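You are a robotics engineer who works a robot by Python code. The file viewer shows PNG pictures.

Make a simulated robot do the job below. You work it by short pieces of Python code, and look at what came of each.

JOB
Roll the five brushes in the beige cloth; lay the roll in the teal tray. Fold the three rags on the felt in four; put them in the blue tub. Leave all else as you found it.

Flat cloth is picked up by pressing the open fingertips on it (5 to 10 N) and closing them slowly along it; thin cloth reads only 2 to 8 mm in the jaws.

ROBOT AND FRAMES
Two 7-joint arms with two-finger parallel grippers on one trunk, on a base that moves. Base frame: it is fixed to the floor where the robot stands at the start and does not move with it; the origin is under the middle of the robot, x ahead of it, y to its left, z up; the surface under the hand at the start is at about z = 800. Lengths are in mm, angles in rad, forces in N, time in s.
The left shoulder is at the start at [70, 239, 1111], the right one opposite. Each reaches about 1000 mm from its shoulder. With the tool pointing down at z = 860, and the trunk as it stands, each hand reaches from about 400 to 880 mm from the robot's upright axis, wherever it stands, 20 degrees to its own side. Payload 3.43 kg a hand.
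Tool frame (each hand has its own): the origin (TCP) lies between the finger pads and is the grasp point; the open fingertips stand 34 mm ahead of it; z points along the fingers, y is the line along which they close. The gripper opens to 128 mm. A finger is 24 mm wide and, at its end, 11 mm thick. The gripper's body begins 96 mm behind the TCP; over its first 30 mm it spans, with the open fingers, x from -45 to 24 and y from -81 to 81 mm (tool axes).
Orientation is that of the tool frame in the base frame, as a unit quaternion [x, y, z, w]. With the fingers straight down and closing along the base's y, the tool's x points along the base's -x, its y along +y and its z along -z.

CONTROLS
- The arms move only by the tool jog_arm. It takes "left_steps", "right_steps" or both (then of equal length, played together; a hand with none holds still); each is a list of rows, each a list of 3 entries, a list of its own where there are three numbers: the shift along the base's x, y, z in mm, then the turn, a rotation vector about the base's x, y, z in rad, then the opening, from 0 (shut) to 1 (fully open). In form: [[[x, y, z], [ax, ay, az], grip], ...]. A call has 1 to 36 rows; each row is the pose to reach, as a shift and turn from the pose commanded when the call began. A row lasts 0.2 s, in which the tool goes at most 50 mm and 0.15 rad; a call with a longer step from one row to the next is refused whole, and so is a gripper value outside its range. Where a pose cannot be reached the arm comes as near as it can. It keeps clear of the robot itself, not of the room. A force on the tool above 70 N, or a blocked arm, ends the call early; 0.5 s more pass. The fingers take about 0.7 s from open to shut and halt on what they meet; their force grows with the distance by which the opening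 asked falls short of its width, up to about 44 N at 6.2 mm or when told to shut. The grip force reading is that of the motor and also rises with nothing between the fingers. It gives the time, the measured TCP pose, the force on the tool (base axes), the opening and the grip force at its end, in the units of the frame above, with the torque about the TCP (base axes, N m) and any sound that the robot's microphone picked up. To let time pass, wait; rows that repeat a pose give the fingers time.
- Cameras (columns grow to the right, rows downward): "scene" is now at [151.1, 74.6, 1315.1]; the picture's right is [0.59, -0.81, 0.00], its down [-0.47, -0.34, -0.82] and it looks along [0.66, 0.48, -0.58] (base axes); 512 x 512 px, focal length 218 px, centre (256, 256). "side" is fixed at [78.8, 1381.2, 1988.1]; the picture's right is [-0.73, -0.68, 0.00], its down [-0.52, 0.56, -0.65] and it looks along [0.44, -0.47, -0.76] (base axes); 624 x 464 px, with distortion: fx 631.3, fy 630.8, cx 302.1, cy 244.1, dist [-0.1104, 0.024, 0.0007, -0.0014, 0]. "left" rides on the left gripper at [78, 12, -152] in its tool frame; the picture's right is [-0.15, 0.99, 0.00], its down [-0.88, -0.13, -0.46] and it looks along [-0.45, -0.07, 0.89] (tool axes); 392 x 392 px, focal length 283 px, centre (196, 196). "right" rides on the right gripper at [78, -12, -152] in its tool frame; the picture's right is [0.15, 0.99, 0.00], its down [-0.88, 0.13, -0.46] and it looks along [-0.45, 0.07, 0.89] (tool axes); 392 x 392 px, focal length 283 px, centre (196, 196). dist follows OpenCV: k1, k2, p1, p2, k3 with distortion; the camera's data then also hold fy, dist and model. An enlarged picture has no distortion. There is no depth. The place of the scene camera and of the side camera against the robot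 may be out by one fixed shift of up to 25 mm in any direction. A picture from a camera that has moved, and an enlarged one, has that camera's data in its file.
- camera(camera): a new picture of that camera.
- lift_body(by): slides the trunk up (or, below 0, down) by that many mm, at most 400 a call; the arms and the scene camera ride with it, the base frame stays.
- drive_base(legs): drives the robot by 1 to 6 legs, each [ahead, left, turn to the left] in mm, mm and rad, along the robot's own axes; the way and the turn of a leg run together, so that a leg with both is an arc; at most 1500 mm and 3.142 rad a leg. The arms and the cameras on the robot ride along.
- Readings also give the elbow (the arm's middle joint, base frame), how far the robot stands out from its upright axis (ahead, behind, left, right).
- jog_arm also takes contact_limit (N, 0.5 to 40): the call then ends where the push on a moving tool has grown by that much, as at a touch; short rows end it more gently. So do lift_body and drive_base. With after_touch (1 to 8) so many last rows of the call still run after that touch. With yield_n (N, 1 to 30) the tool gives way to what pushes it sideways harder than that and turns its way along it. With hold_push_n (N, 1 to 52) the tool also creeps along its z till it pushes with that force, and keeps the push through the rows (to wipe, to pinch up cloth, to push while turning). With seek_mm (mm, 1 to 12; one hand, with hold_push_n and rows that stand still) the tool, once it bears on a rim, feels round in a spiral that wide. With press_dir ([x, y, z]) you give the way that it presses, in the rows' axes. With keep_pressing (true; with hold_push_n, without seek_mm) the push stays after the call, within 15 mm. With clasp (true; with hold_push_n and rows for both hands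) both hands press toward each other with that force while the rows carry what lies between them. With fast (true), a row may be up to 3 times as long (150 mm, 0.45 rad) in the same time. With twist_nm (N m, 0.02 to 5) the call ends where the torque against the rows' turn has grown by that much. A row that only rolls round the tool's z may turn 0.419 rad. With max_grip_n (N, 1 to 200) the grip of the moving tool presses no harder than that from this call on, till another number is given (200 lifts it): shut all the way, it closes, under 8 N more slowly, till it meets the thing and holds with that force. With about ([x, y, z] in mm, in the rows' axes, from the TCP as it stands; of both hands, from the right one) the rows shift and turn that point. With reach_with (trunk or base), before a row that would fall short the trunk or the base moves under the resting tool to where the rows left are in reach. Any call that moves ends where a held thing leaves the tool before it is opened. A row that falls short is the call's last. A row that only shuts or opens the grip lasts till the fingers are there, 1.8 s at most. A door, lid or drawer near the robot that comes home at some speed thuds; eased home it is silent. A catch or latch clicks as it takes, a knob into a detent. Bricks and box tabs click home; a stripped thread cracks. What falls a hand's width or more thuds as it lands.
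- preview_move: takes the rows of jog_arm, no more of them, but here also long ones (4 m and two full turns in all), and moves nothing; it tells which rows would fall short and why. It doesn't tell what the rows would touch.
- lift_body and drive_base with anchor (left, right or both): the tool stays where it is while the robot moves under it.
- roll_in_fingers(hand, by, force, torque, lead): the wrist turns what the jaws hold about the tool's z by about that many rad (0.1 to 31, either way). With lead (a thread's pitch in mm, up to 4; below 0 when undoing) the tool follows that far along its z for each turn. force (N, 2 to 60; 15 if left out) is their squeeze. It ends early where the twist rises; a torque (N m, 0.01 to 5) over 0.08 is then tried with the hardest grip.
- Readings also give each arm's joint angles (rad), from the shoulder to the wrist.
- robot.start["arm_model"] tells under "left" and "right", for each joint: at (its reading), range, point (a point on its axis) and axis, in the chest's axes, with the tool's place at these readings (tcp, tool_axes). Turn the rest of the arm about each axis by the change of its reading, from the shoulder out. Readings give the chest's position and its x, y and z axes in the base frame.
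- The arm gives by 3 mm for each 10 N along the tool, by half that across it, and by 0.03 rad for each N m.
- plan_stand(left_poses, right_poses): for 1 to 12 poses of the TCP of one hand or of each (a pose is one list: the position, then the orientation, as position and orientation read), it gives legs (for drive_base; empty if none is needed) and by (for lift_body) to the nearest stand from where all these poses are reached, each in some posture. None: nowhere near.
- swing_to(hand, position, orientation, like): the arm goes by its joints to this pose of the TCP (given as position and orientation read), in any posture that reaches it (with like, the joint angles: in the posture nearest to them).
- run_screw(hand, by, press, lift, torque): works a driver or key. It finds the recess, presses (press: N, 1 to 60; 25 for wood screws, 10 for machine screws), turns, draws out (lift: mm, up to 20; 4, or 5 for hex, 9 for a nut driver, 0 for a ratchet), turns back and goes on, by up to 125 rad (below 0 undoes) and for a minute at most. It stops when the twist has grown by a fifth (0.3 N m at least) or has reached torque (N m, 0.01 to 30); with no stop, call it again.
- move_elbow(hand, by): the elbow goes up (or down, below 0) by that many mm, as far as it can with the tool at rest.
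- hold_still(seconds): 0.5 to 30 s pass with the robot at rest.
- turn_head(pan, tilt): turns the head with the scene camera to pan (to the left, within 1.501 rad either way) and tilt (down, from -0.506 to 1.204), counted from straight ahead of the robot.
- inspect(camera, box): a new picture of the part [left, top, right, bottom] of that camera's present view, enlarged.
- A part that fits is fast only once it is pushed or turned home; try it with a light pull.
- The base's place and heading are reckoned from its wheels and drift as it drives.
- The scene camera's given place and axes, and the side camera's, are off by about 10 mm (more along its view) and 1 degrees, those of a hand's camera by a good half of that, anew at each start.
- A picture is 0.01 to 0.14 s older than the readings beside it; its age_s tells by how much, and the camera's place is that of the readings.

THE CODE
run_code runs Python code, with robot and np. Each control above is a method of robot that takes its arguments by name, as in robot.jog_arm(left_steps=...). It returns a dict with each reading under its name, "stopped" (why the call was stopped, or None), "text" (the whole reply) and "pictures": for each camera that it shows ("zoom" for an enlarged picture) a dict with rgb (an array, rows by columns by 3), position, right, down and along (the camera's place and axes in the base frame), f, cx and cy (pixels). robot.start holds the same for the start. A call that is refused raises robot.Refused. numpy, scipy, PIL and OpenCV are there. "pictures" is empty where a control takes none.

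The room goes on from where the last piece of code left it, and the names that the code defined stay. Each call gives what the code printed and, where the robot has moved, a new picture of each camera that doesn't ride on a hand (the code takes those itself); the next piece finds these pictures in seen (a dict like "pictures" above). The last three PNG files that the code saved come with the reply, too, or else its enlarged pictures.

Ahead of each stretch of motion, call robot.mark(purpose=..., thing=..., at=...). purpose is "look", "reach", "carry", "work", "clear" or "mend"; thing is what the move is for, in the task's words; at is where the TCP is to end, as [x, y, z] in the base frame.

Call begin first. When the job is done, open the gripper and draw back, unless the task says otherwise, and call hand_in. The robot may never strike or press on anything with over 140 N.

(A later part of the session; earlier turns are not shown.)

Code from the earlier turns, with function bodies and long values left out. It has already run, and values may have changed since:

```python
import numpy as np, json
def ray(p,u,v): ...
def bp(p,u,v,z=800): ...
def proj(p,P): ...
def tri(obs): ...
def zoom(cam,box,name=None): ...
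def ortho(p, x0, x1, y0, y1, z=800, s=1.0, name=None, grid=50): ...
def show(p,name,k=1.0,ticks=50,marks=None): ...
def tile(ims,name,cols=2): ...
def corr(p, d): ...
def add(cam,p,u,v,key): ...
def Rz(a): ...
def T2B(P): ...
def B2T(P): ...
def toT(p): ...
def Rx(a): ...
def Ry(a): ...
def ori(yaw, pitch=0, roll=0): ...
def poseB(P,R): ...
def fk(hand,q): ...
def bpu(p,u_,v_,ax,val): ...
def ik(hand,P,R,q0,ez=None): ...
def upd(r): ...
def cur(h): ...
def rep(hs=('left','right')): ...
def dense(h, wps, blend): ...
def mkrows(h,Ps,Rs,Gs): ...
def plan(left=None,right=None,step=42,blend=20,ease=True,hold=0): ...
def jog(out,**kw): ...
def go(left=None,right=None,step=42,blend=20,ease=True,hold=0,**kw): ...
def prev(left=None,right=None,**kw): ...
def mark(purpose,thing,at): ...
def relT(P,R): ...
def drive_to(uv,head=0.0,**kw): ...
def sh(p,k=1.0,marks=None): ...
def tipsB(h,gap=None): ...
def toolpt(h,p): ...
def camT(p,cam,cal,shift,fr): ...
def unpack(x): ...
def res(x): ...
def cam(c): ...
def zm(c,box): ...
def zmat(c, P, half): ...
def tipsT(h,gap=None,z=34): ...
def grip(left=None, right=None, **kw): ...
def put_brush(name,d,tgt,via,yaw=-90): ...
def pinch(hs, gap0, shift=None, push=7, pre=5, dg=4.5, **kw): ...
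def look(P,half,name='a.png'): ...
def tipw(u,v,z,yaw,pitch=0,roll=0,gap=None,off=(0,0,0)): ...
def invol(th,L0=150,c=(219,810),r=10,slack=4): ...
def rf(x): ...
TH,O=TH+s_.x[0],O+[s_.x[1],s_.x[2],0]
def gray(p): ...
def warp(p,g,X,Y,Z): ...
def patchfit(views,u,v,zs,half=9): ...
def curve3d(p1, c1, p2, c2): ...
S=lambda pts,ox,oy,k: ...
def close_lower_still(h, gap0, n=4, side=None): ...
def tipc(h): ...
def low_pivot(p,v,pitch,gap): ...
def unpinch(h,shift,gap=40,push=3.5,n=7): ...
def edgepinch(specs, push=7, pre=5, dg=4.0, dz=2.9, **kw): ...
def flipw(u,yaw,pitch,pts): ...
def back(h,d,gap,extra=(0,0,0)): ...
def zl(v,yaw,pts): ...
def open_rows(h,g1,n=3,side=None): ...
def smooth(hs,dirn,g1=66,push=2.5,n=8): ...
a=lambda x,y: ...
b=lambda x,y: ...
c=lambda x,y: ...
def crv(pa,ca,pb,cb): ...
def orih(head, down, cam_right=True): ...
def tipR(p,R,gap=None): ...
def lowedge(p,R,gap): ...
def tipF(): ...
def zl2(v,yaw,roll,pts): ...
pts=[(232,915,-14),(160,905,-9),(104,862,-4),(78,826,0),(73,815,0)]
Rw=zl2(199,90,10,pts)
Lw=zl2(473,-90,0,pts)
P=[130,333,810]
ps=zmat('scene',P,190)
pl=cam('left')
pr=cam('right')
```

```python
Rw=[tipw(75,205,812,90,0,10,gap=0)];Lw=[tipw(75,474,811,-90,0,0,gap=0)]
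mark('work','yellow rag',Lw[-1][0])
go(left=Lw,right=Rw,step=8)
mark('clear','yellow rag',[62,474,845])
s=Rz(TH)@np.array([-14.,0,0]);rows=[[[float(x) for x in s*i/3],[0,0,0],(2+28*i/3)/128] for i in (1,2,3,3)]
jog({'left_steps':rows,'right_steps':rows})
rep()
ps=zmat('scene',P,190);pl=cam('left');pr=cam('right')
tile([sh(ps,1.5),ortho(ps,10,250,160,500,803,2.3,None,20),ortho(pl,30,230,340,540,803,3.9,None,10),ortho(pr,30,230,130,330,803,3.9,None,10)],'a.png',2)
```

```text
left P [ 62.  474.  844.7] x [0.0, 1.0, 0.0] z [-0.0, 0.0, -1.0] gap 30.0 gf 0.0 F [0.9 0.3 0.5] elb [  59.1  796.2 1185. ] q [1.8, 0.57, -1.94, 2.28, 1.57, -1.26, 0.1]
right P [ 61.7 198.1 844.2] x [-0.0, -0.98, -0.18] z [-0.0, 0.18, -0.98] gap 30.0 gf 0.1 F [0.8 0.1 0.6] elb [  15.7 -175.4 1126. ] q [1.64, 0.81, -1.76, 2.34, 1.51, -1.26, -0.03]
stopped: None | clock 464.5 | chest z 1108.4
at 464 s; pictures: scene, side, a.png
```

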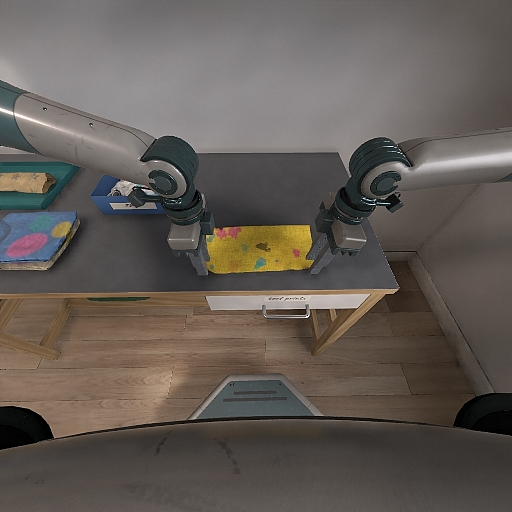

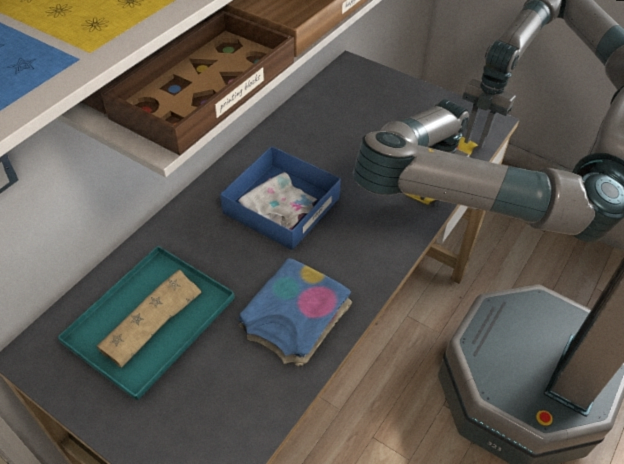

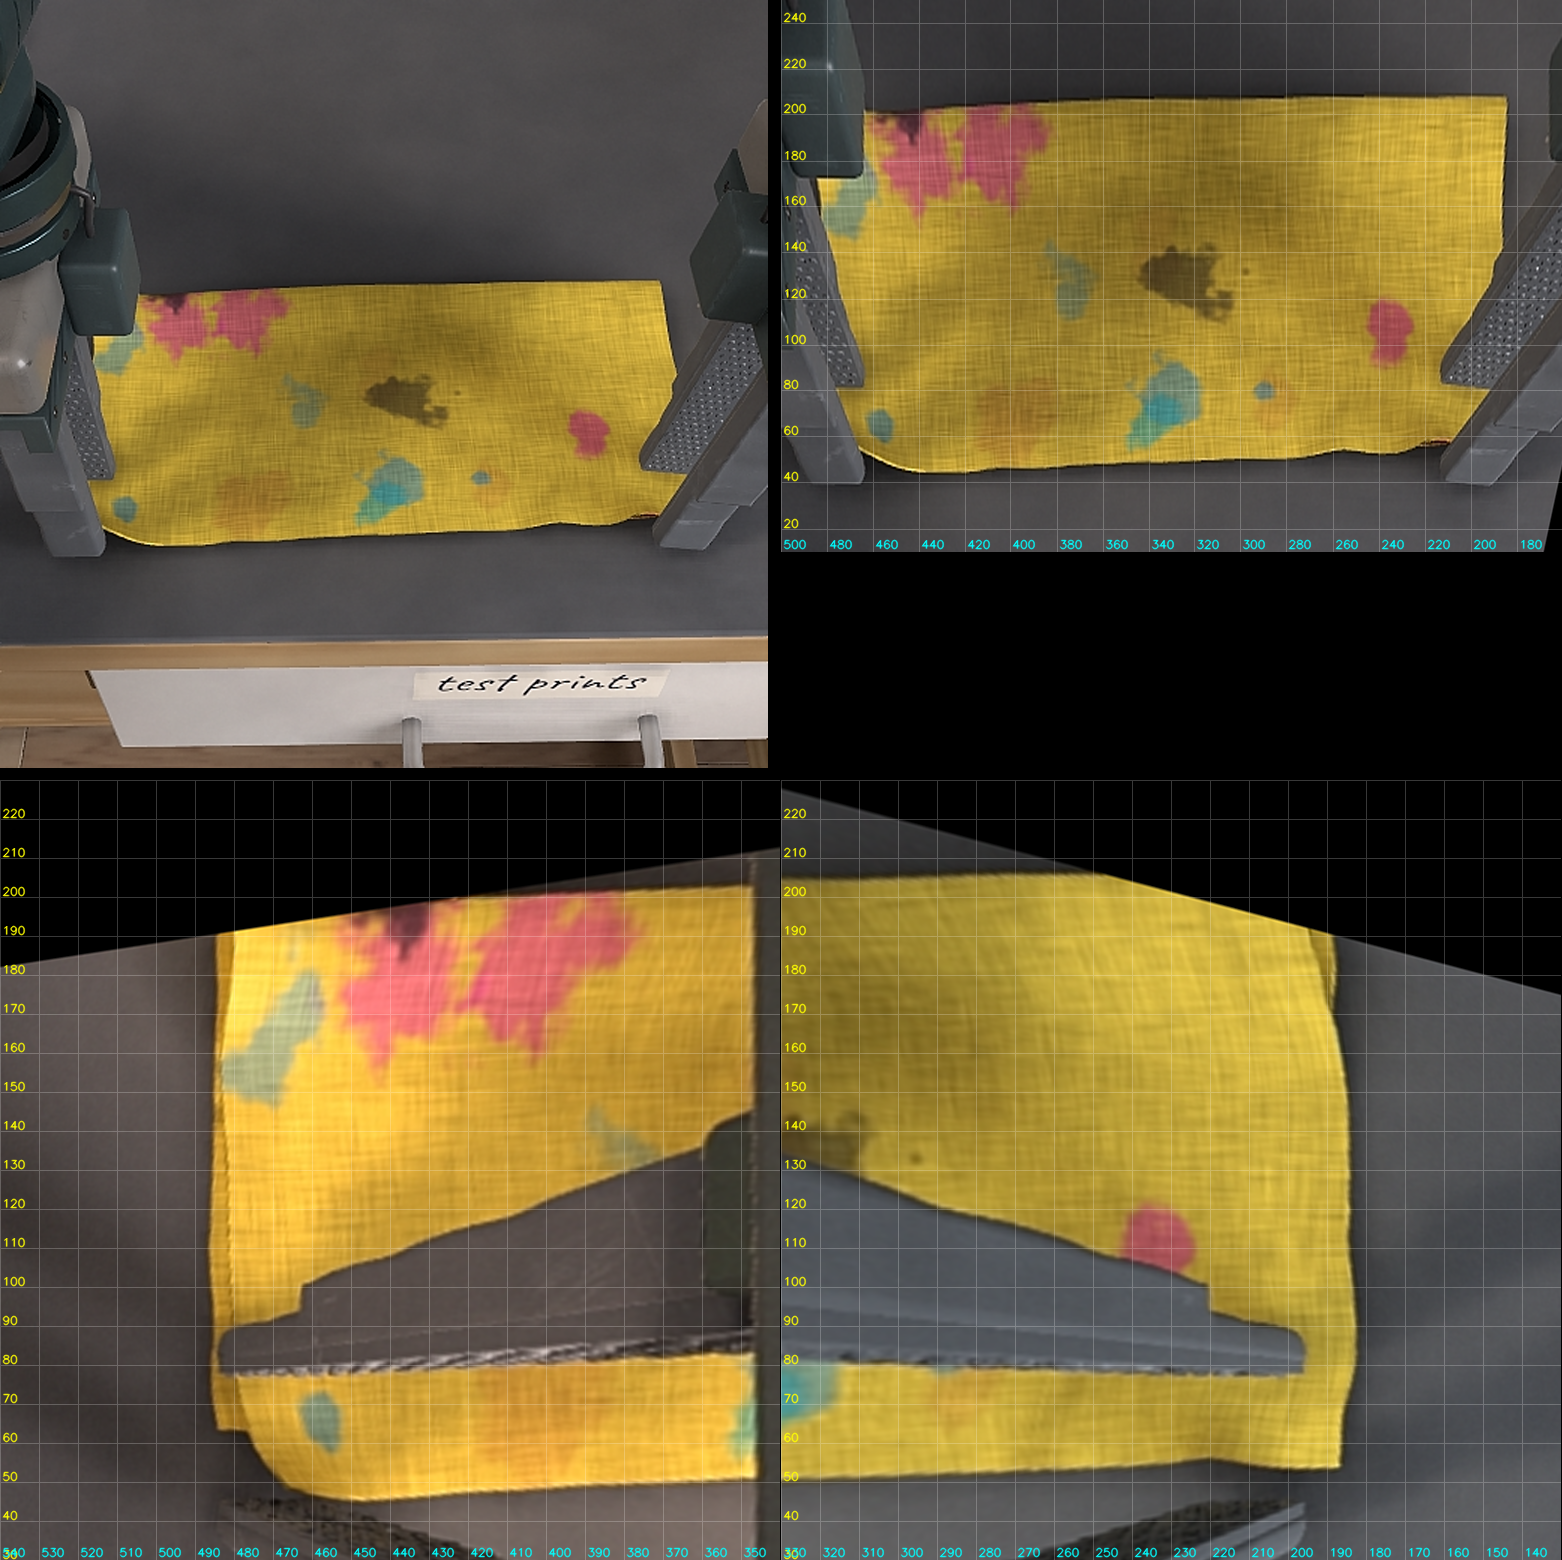

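```python
Lw=[tipw(62,474,840,-92,0,0,gap=32),tipw(120,420,878,-120,8,gap=40),tipw(184,240,864,-180,13,3,gap=42),tipw(184,205,830,-180,13,3.8)]
Rw=[tipw(62,203,838,85,0,9,gap=34),tipw(70,203,850,40,0,6,gap=46),tipw(82,203,845,0,0,3.7),tipw(82,203,822,0,0,3.7)]
prev(left=Lw,right=Rw,step=36,blend=10)
mark('reach','yellow rag',Rw[-1][0])
go(left=Lw,right=Rw,step=36,blend=10)
rep()
pl=cam('left');pr=cam('right');ps=zmat('scene',P,190)
tile([ortho(ps,10,250,160,500,803,2.3,None,20),sh(pr,2,tipsT('right')),ortho(pr,20,160,140,280,802,5.6,None,10),ortho(pl,110,250,140,280,802,5.6,None,10)],'a.png',2)
```

```text
18 rows: every row is in reach
left P [191.4 202.4 862.7] x [0.97, 0.02, -0.23] z [-0.23, 0.06, -0.97] gap 39.9 gf 0.0 F [ 1.   1.6 -0.3] elb [ 111.3  500.  1129. ] q [1.63, -0.14, -1.71, 1.15, 1.88, -1.58, -1.87]
right P [ 81.5 201.2 855.8] x [-1.0, 0.0, 0.01] z [-0.01, 0.06, -1.0] gap 46.7 gf 0.2 F [0.6 0.1 0.6] elb [  39.3 -142.7 1151. ] q [1.72, 0.71, -1.8, 2.27, 1.58, -1.34, 1.55]
stopped: None | clock 468.6 | chest z 1107.9
at 469 s; pictures: scene, side, a.png
```

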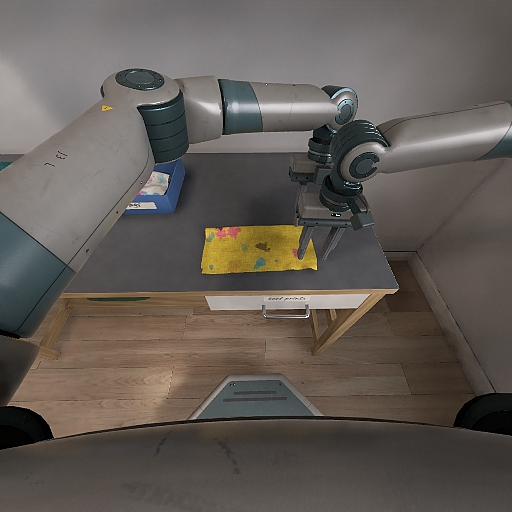

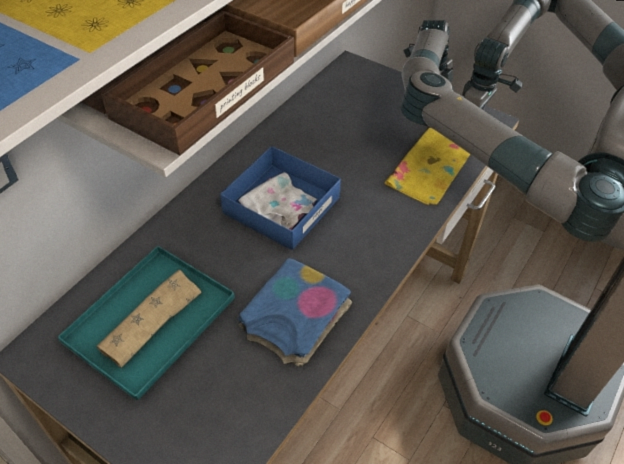

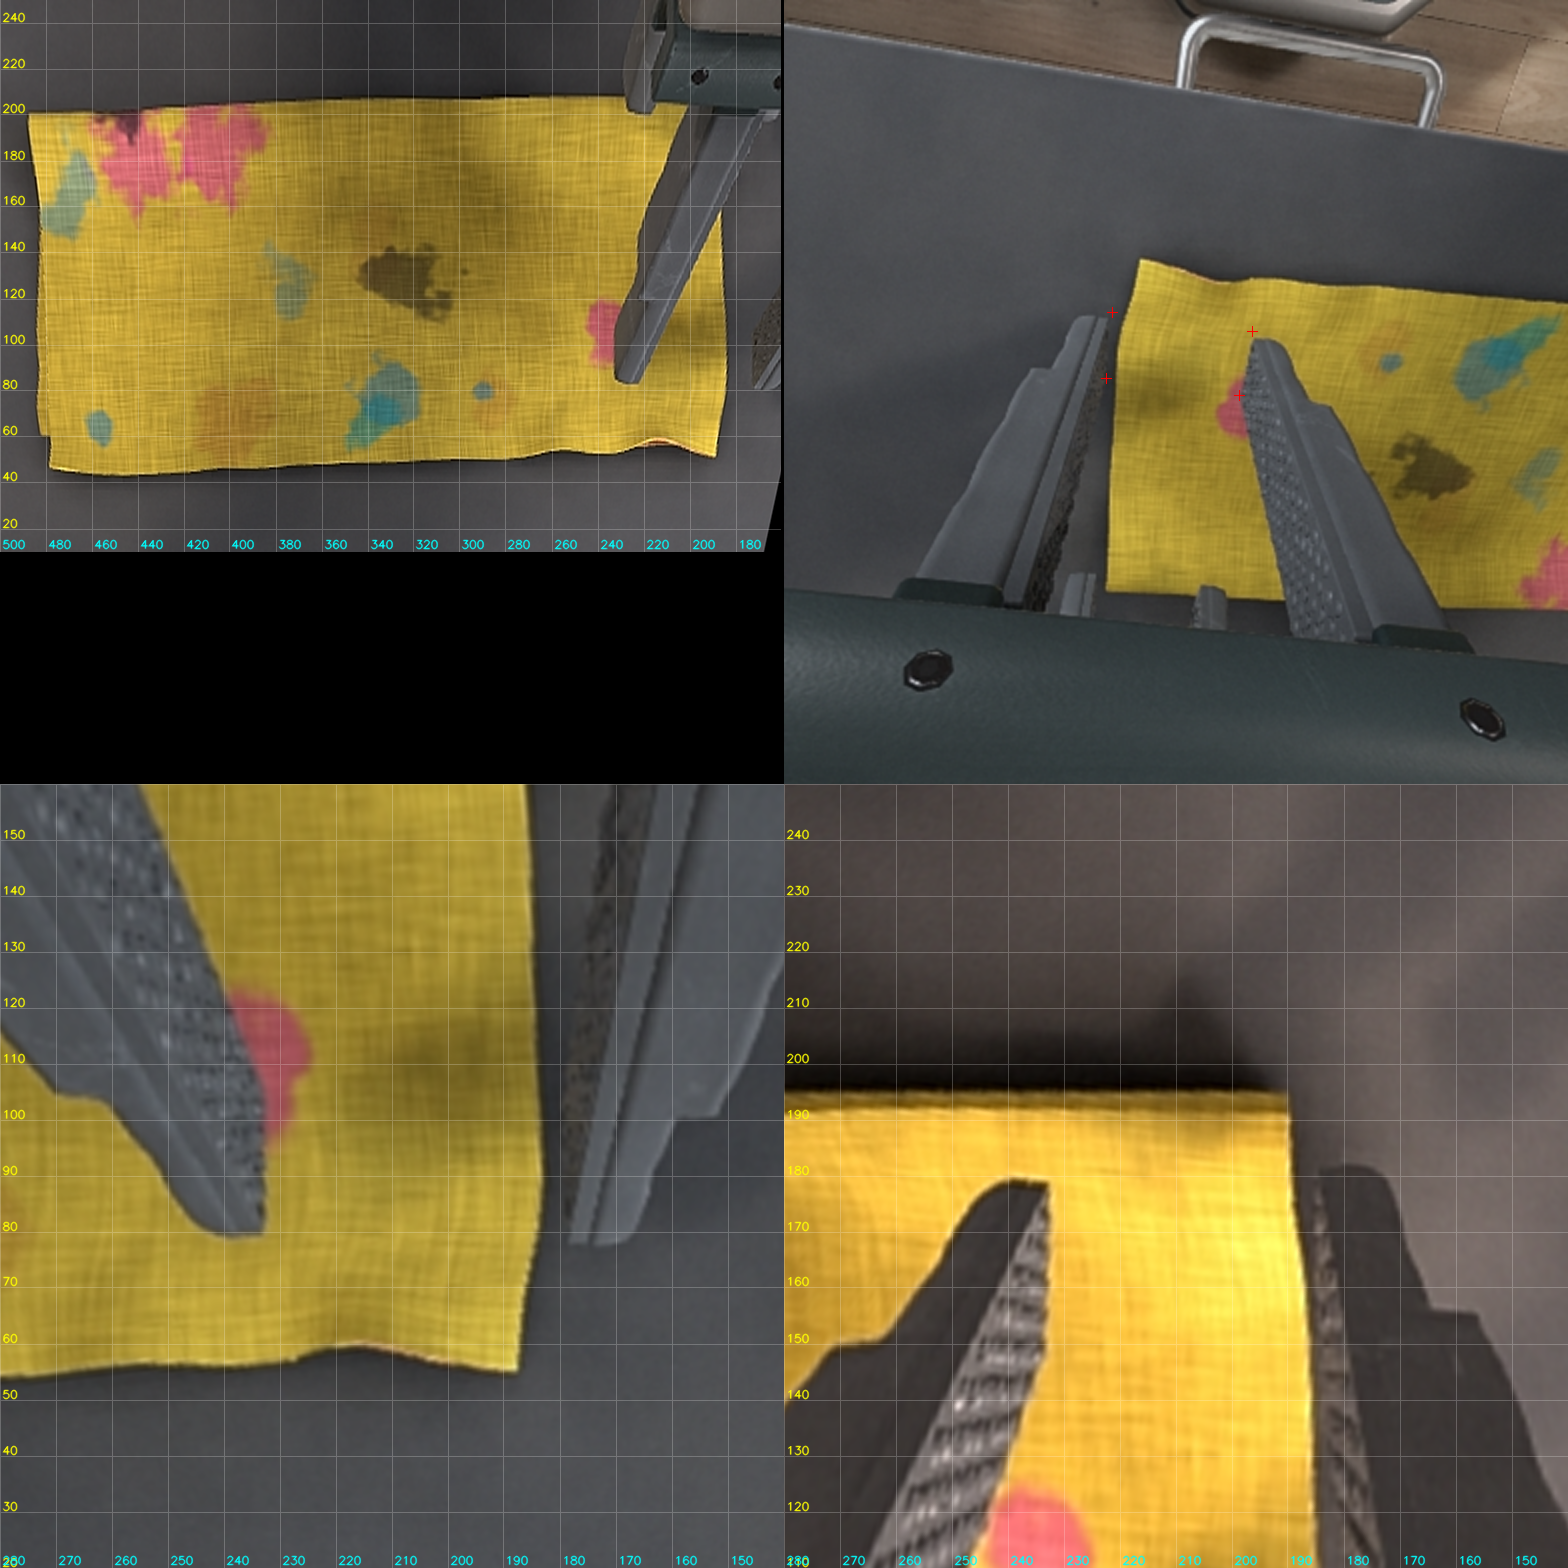

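```python
wl=tipw(181,204,808,-180,13,4,gap=40);wr=tipw(80,203.5,806,0,0,3.6,gap=46.7)
mark('work','yellow rag',wr[0])
go(left=[wl],right=[wr],step=12)
edgepinch({'right':(1,46.7),'left':(-1,40)},push=7,pre=4,dz=3.4)
rep()
pl=cam('left');pr=cam('right')
tile([sh(zmat('left',tipc('left')+[8,0,0],35),2),sh(zmat('right',tipc('right')+[-12,0,0],35),2),sh(pl,2),sh(zmat('scene',[120,225,810],100),1.5)],'a.png',2)
```

```text
left P [188.1 211.4 837.8] x [0.97, 0.05, -0.22] z [-0.22, 0.24, -0.94] gap 3.0 gf 11.5 F [ 0.6 -6.7  7. ] elb [ 101.1  462.2 1116. ] q [1.61, -0.23, -1.78, 1.04, 1.85, -1.7, -1.87]
right P [ 80.1 214.8 838.7] x [-1.0, -0.0, 0.0] z [-0.0, 0.26, -0.96] gap 3.0 gf 11.2 F [ 0.1 -5.4  8.3] elb [  17.  -173.6 1116. ] q [1.61, 0.8, -1.75, 2.28, 1.52, -1.18, 1.48]
stopped: None | clock 473.9 | chest z 1107.8
at 474 s; pictures: scene, side, a.png
```

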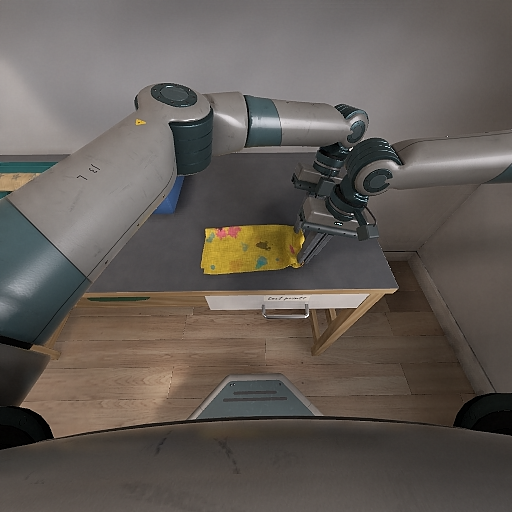

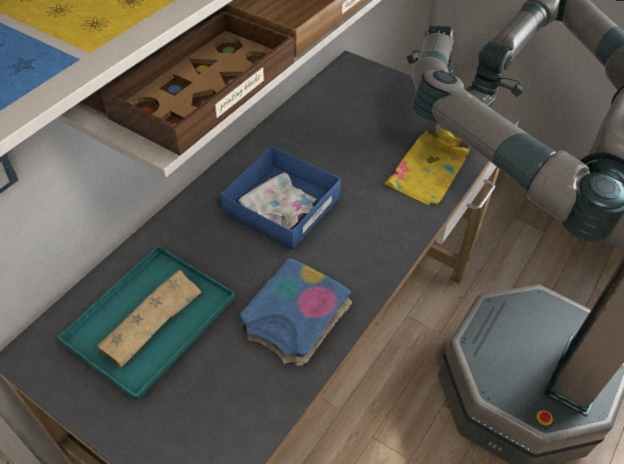

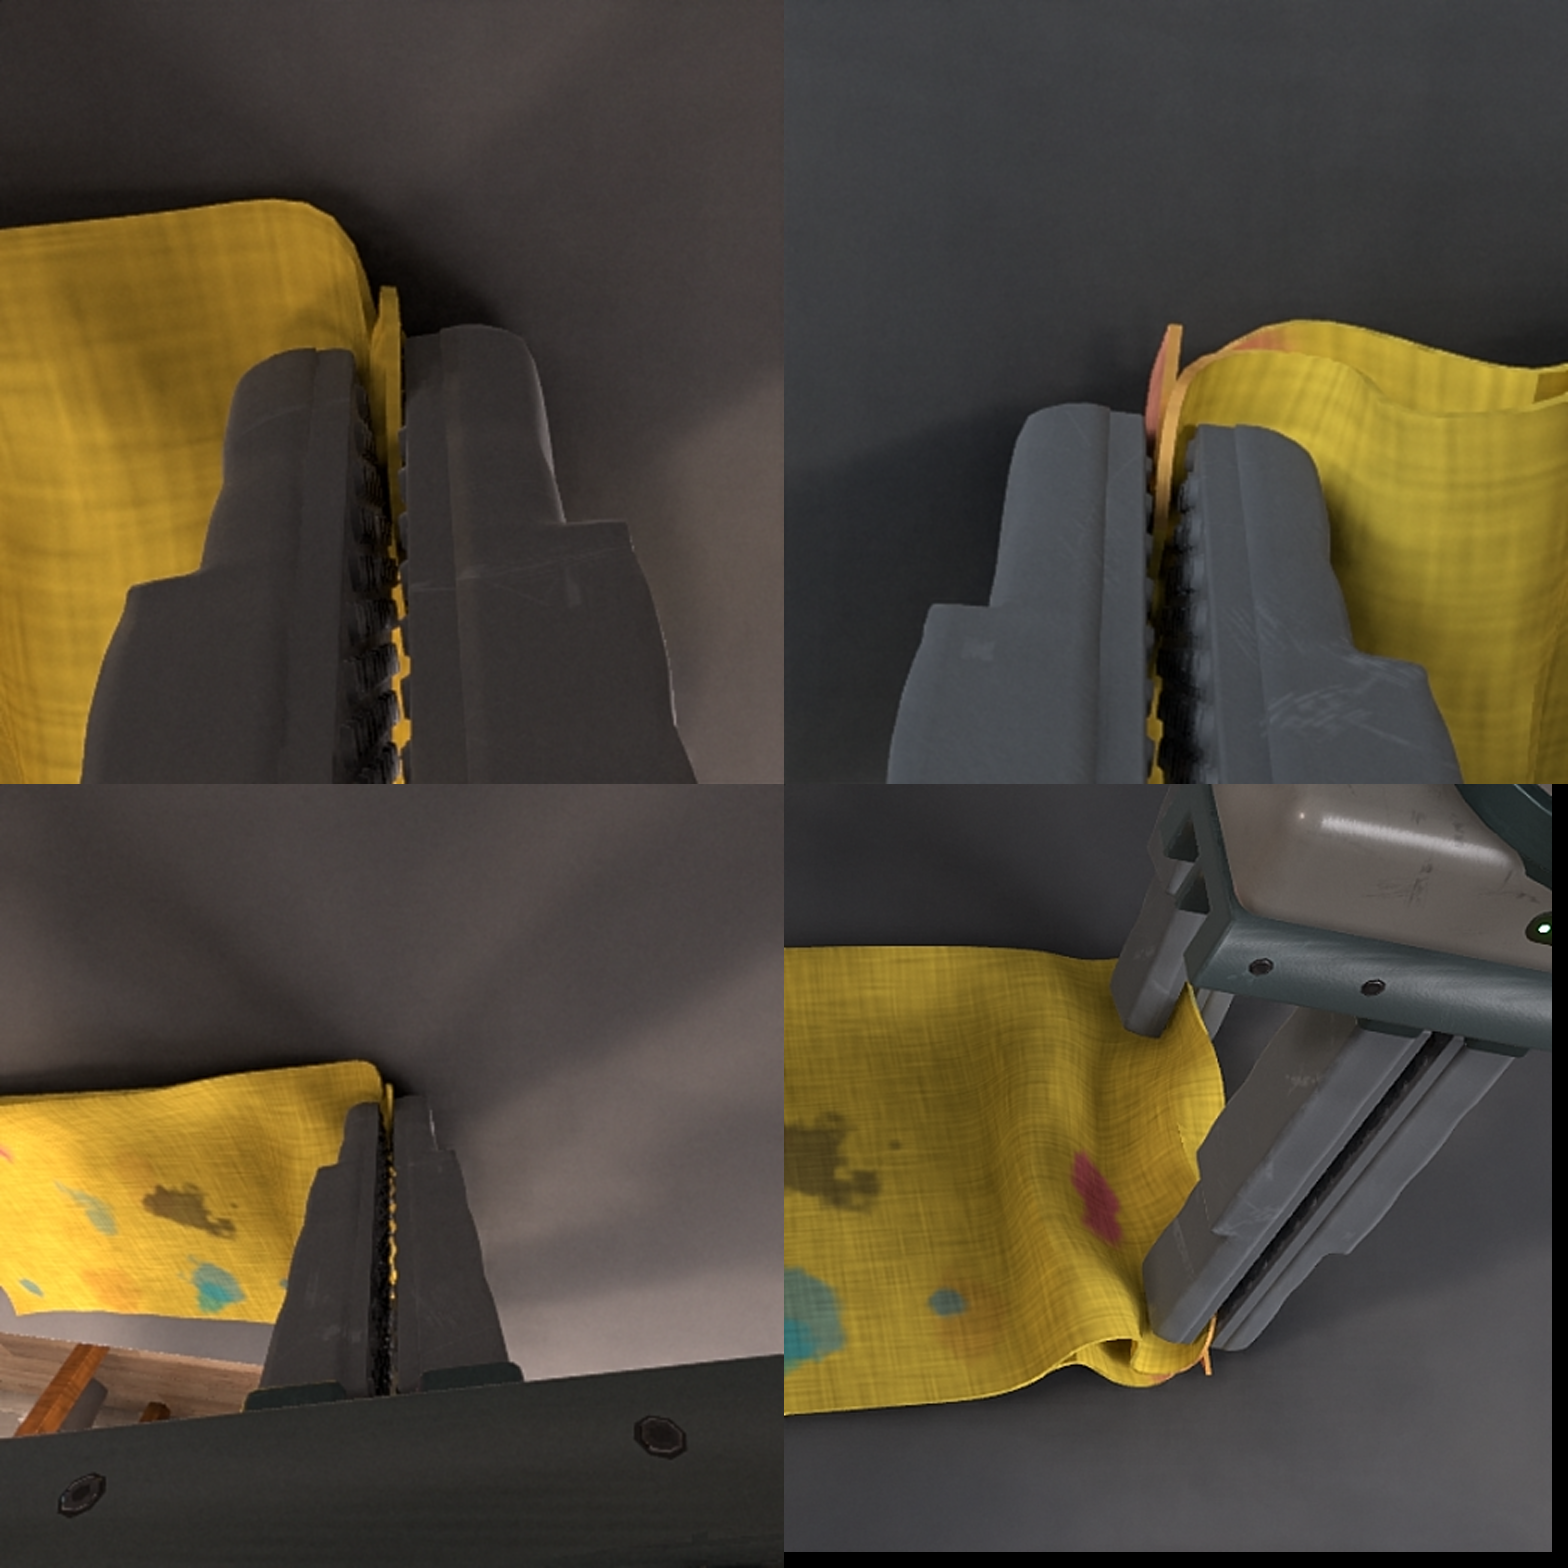

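```python
Lw=flipw(182,-180,13,[(229,828,9),(260,874,-3),(328,898,-16),(394,873,-27),(425,846,-32),(442,822,-33)])
Rw=flipw(78,0,0,[(230,830,11),(261,877,-1),(330,901,-14),(398,874,-25),(430,846,-30),(447,821,-31)])
prev(left=Lw,right=Rw,step=22)
mark('work','yellow rag',Rw[-1][0])
go(left=Lw,right=Rw,step=22)
rep()
pl=cam('left');pr=cam('right')
ps=zmat('scene',[125,400,810],130)
tile([ortho(ps,20,240,280,510,805,3.4,None,10),sh(zmat('scene',[125,440,815],85),1.5),sh(pl,2),sh(pr,2)],'a.png',2)
```

```text
16 rows: every row is in reach
left P [189.2 465.1 846.4] x [0.97, -0.12, -0.19] z [-0.23, -0.52, -0.82] gap 3.0 gf 11.4 F [-1.8  2.   0.4] elb [  26.2  849.2 1044. ] q [1.37, 0.72, -1.45, 1.72, 1.94, -1.27, -2.3]
right P [ 77.8 468.  848.5] x [-1.0, -0.0, -0.01] z [0.01, -0.52, -0.86] gap 2.7 gf 9.5 F [2.8 0.9 1.5] elb [  88.9  268.6 1165. ] q [1.74, -0.3, -1.9, 1.48, 1.85, -1.75, 1.72]
stopped: None | clock 477.6 | chest z 1108.1
at 478 s; pictures: scene, side, a.png
```

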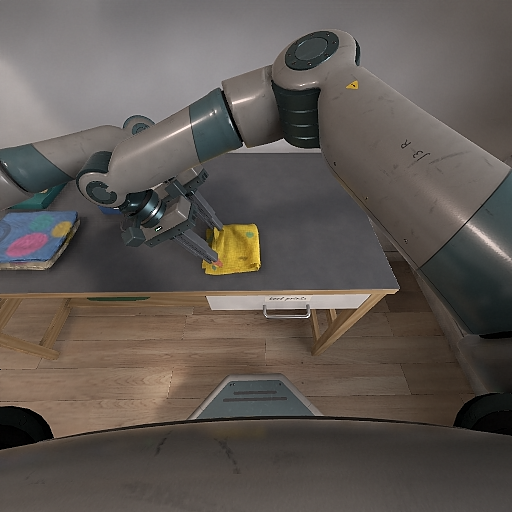

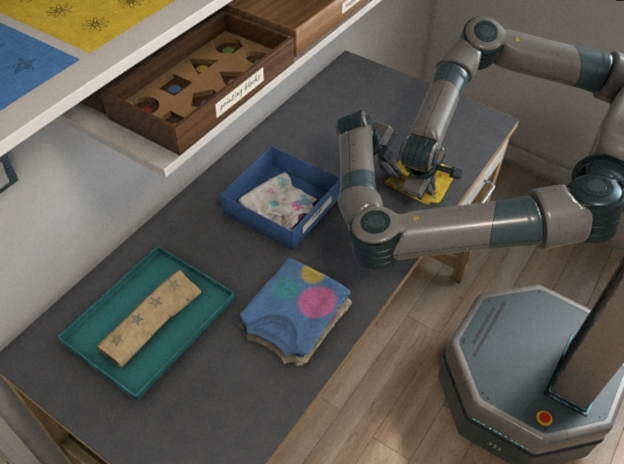

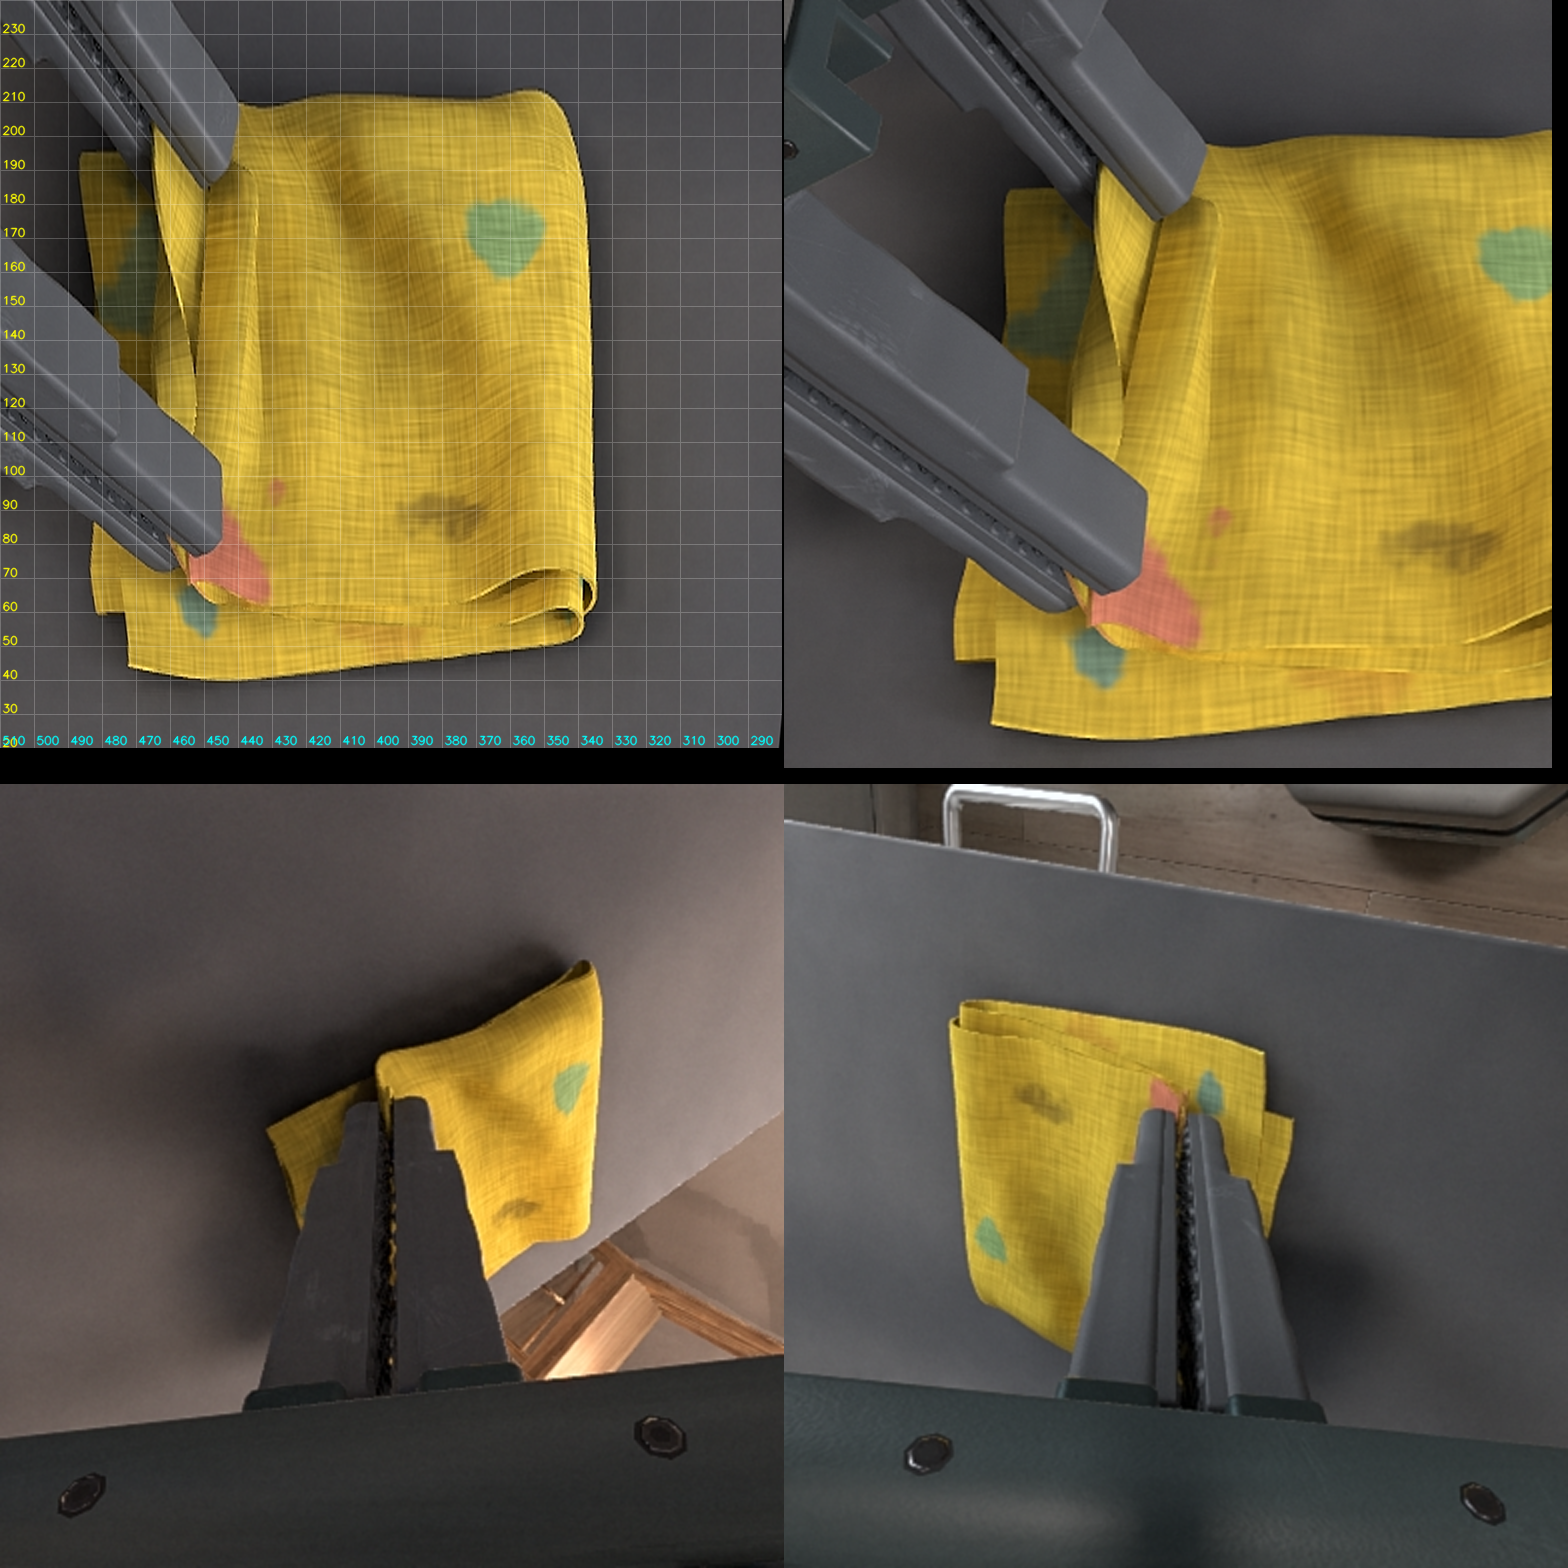

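```python
mark('clear','yellow rag',[78,455,885])
jog({'left_steps':open_rows('left',26,n=2),'right_steps':open_rows('right',26,n=2)})
Lw=[tipw(183,452,838,-180,13,-27,gap=26),tipw(183,456,866,-180,12,-16,gap=30)]
Rw=[tipw(78,456,838,0,0,-25,gap=26),tipw(78,458,866,0,0,-14,gap=26)]
prev(left=Lw,right=Rw,step=22,blend=8)
go(left=Lw,right=Rw,step=22,blend=8)
rep()
pl=cam('left');pr=cam('right')
ps=zmat('scene',[125,400,810],130)
tile([ortho(ps,20,240,280,510,805,3.4,None,10),sh(zmat('scene',[125,440,815],85),1.5),sh(pl,2),sh(pr,2)],'a.png',2)
```

```text
6 rows: every row is in reach
left P [190.  465.9 897.2] x [0.98, -0.06, -0.2] z [-0.21, -0.27, -0.94] gap 29.3 gf 0.1 F [ 0.8  1.3 -0.4] elb [  55.2  816.1 1108. ] q [1.56, 0.62, -1.52, 1.74, 1.88, -1.46, -2.07]
right P [ 78.6 465.9 899.1] x [-1.0, -0.0, 0.0] z [-0.0, -0.24, -0.97] gap 25.8 gf 0.1 F [ 0.1  1.2 -1. ] elb [ 105.8  191.9 1200. ] q [1.8, -0.11, -1.75, 1.69, 1.82, -1.58, 1.76]
stopped: None | clock 481.0 | chest z 1108.6
at 481 s; pictures: scene, side, a.png
```

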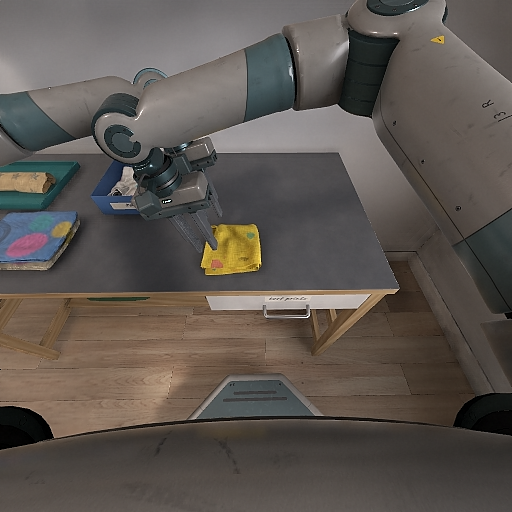

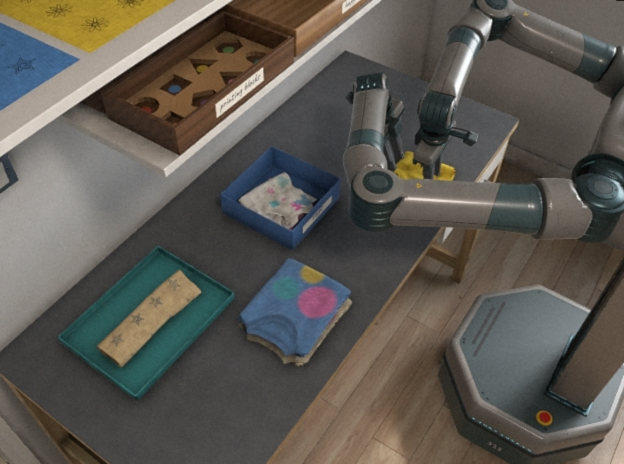

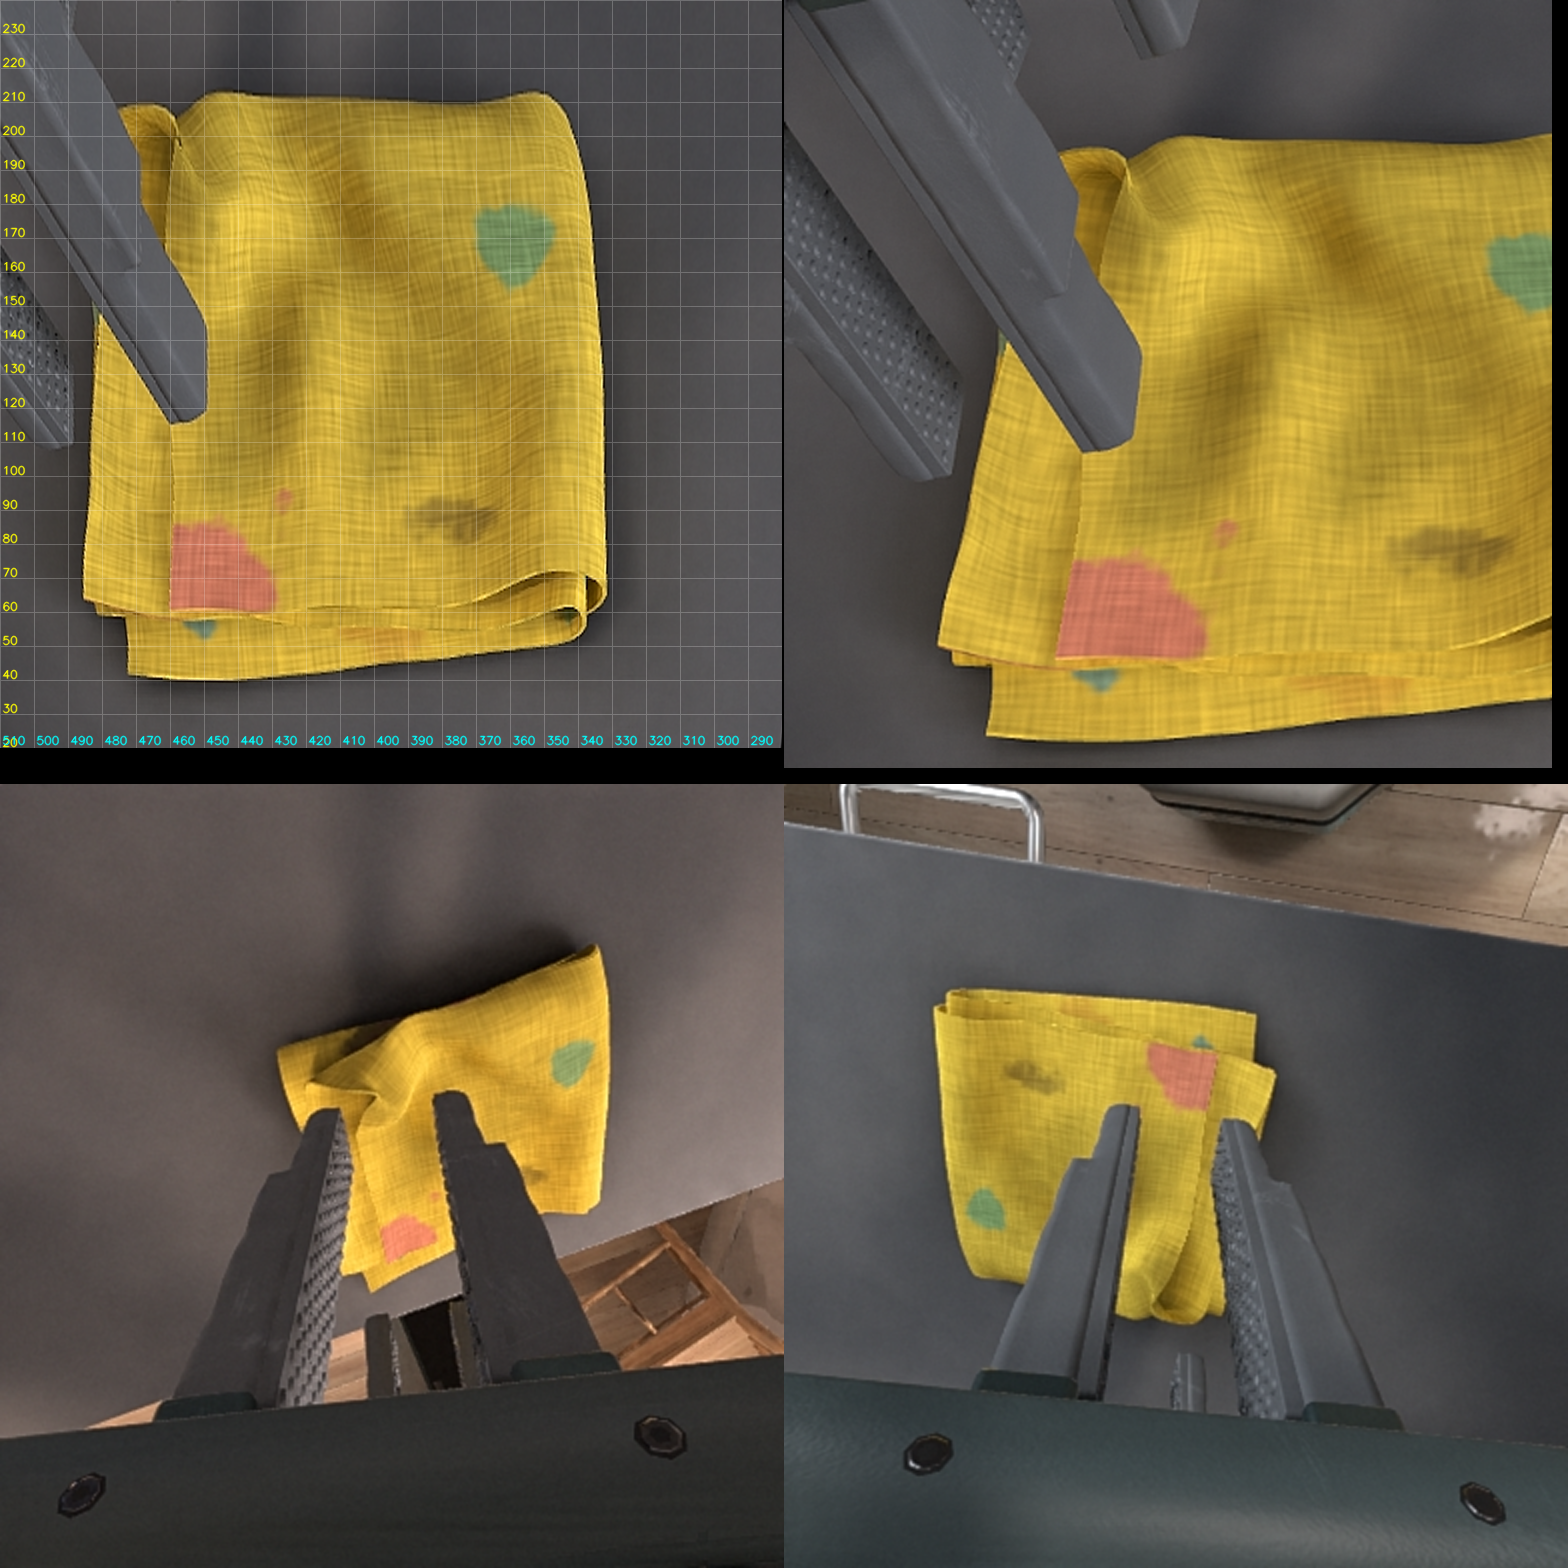

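```python
print(tipc('left'),tipc('right'))
p=cam('scene'); q=cam('side')
a=ortho(p,0,520,250,880,800,1.2,'o1.png')
b=ortho(q,0,520,250,880,800,1.2,'o2.png')
```

```text
[183.  456.6 865.3] [ 78.5 457.8 866.1]
at 481 s; pictures: o1.png, o2.png
```

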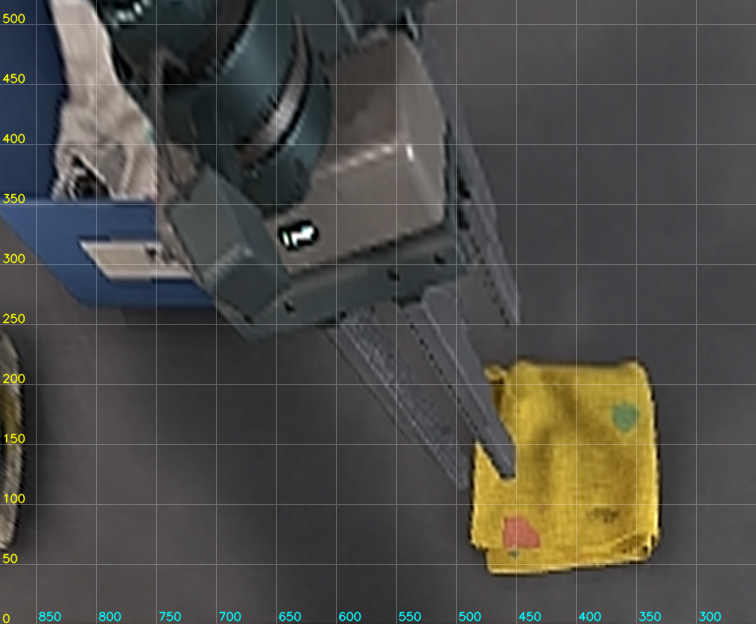

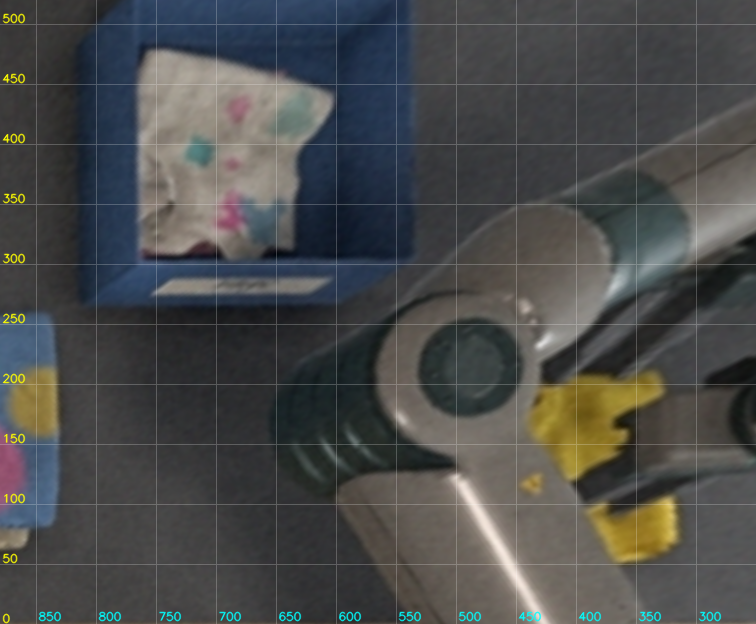

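```python
rep()
Rw=[tipw(79,412,880,0,0,0),tipw(110,240,890,10,0,0,gap=30),tipw(235,150,905,20,-10,0,gap=36)]
Lw=[tipw(165,410,870,-180,7,3,gap=46),tipw(128,351,855,-180,0,5.4,gap=46),tipw(128,351,832,-180,0,5.4)]
try:
    print(prev(left=Lw,right=Rw,step=34))
except Exception as e: print('ERR',e)
l=cam('left'); r=cam('right')
a=ortho(l,10,240,300,520,803,2.5,grid=20); b=ortho(r,10,240,300,520,803,2.5,grid=20)
tile([a,b],'o1.png',2)
```

```text
left P [190.  465.9 897.2] x [0.98, -0.06, -0.2] z [-0.21, -0.27, -0.94] gap 29.3 gf 0.1 F [ 0.8  1.3 -0.4] elb [  55.2  816.1 1108. ] q [1.56, 0.62, -1.52, 1.74, 1.88, -1.46, -2.07]
right P [ 78.6 465.9 899.1] x [-1.0, -0.0, 0.0] z [-0.0, -0.24, -0.97] gap 25.8 gf 0.1 F [ 0.1  1.2 -1. ] elb [ 105.8  191.9 1200. ] q [1.8, -0.11, -1.75, 1.69, 1.82, -1.58, 1.76]
stopped: None | clock 481.0 | chest z 1108.6
13 rows: every row is in reach
None
at 481 s; pictures: scene, side, o1.png
```

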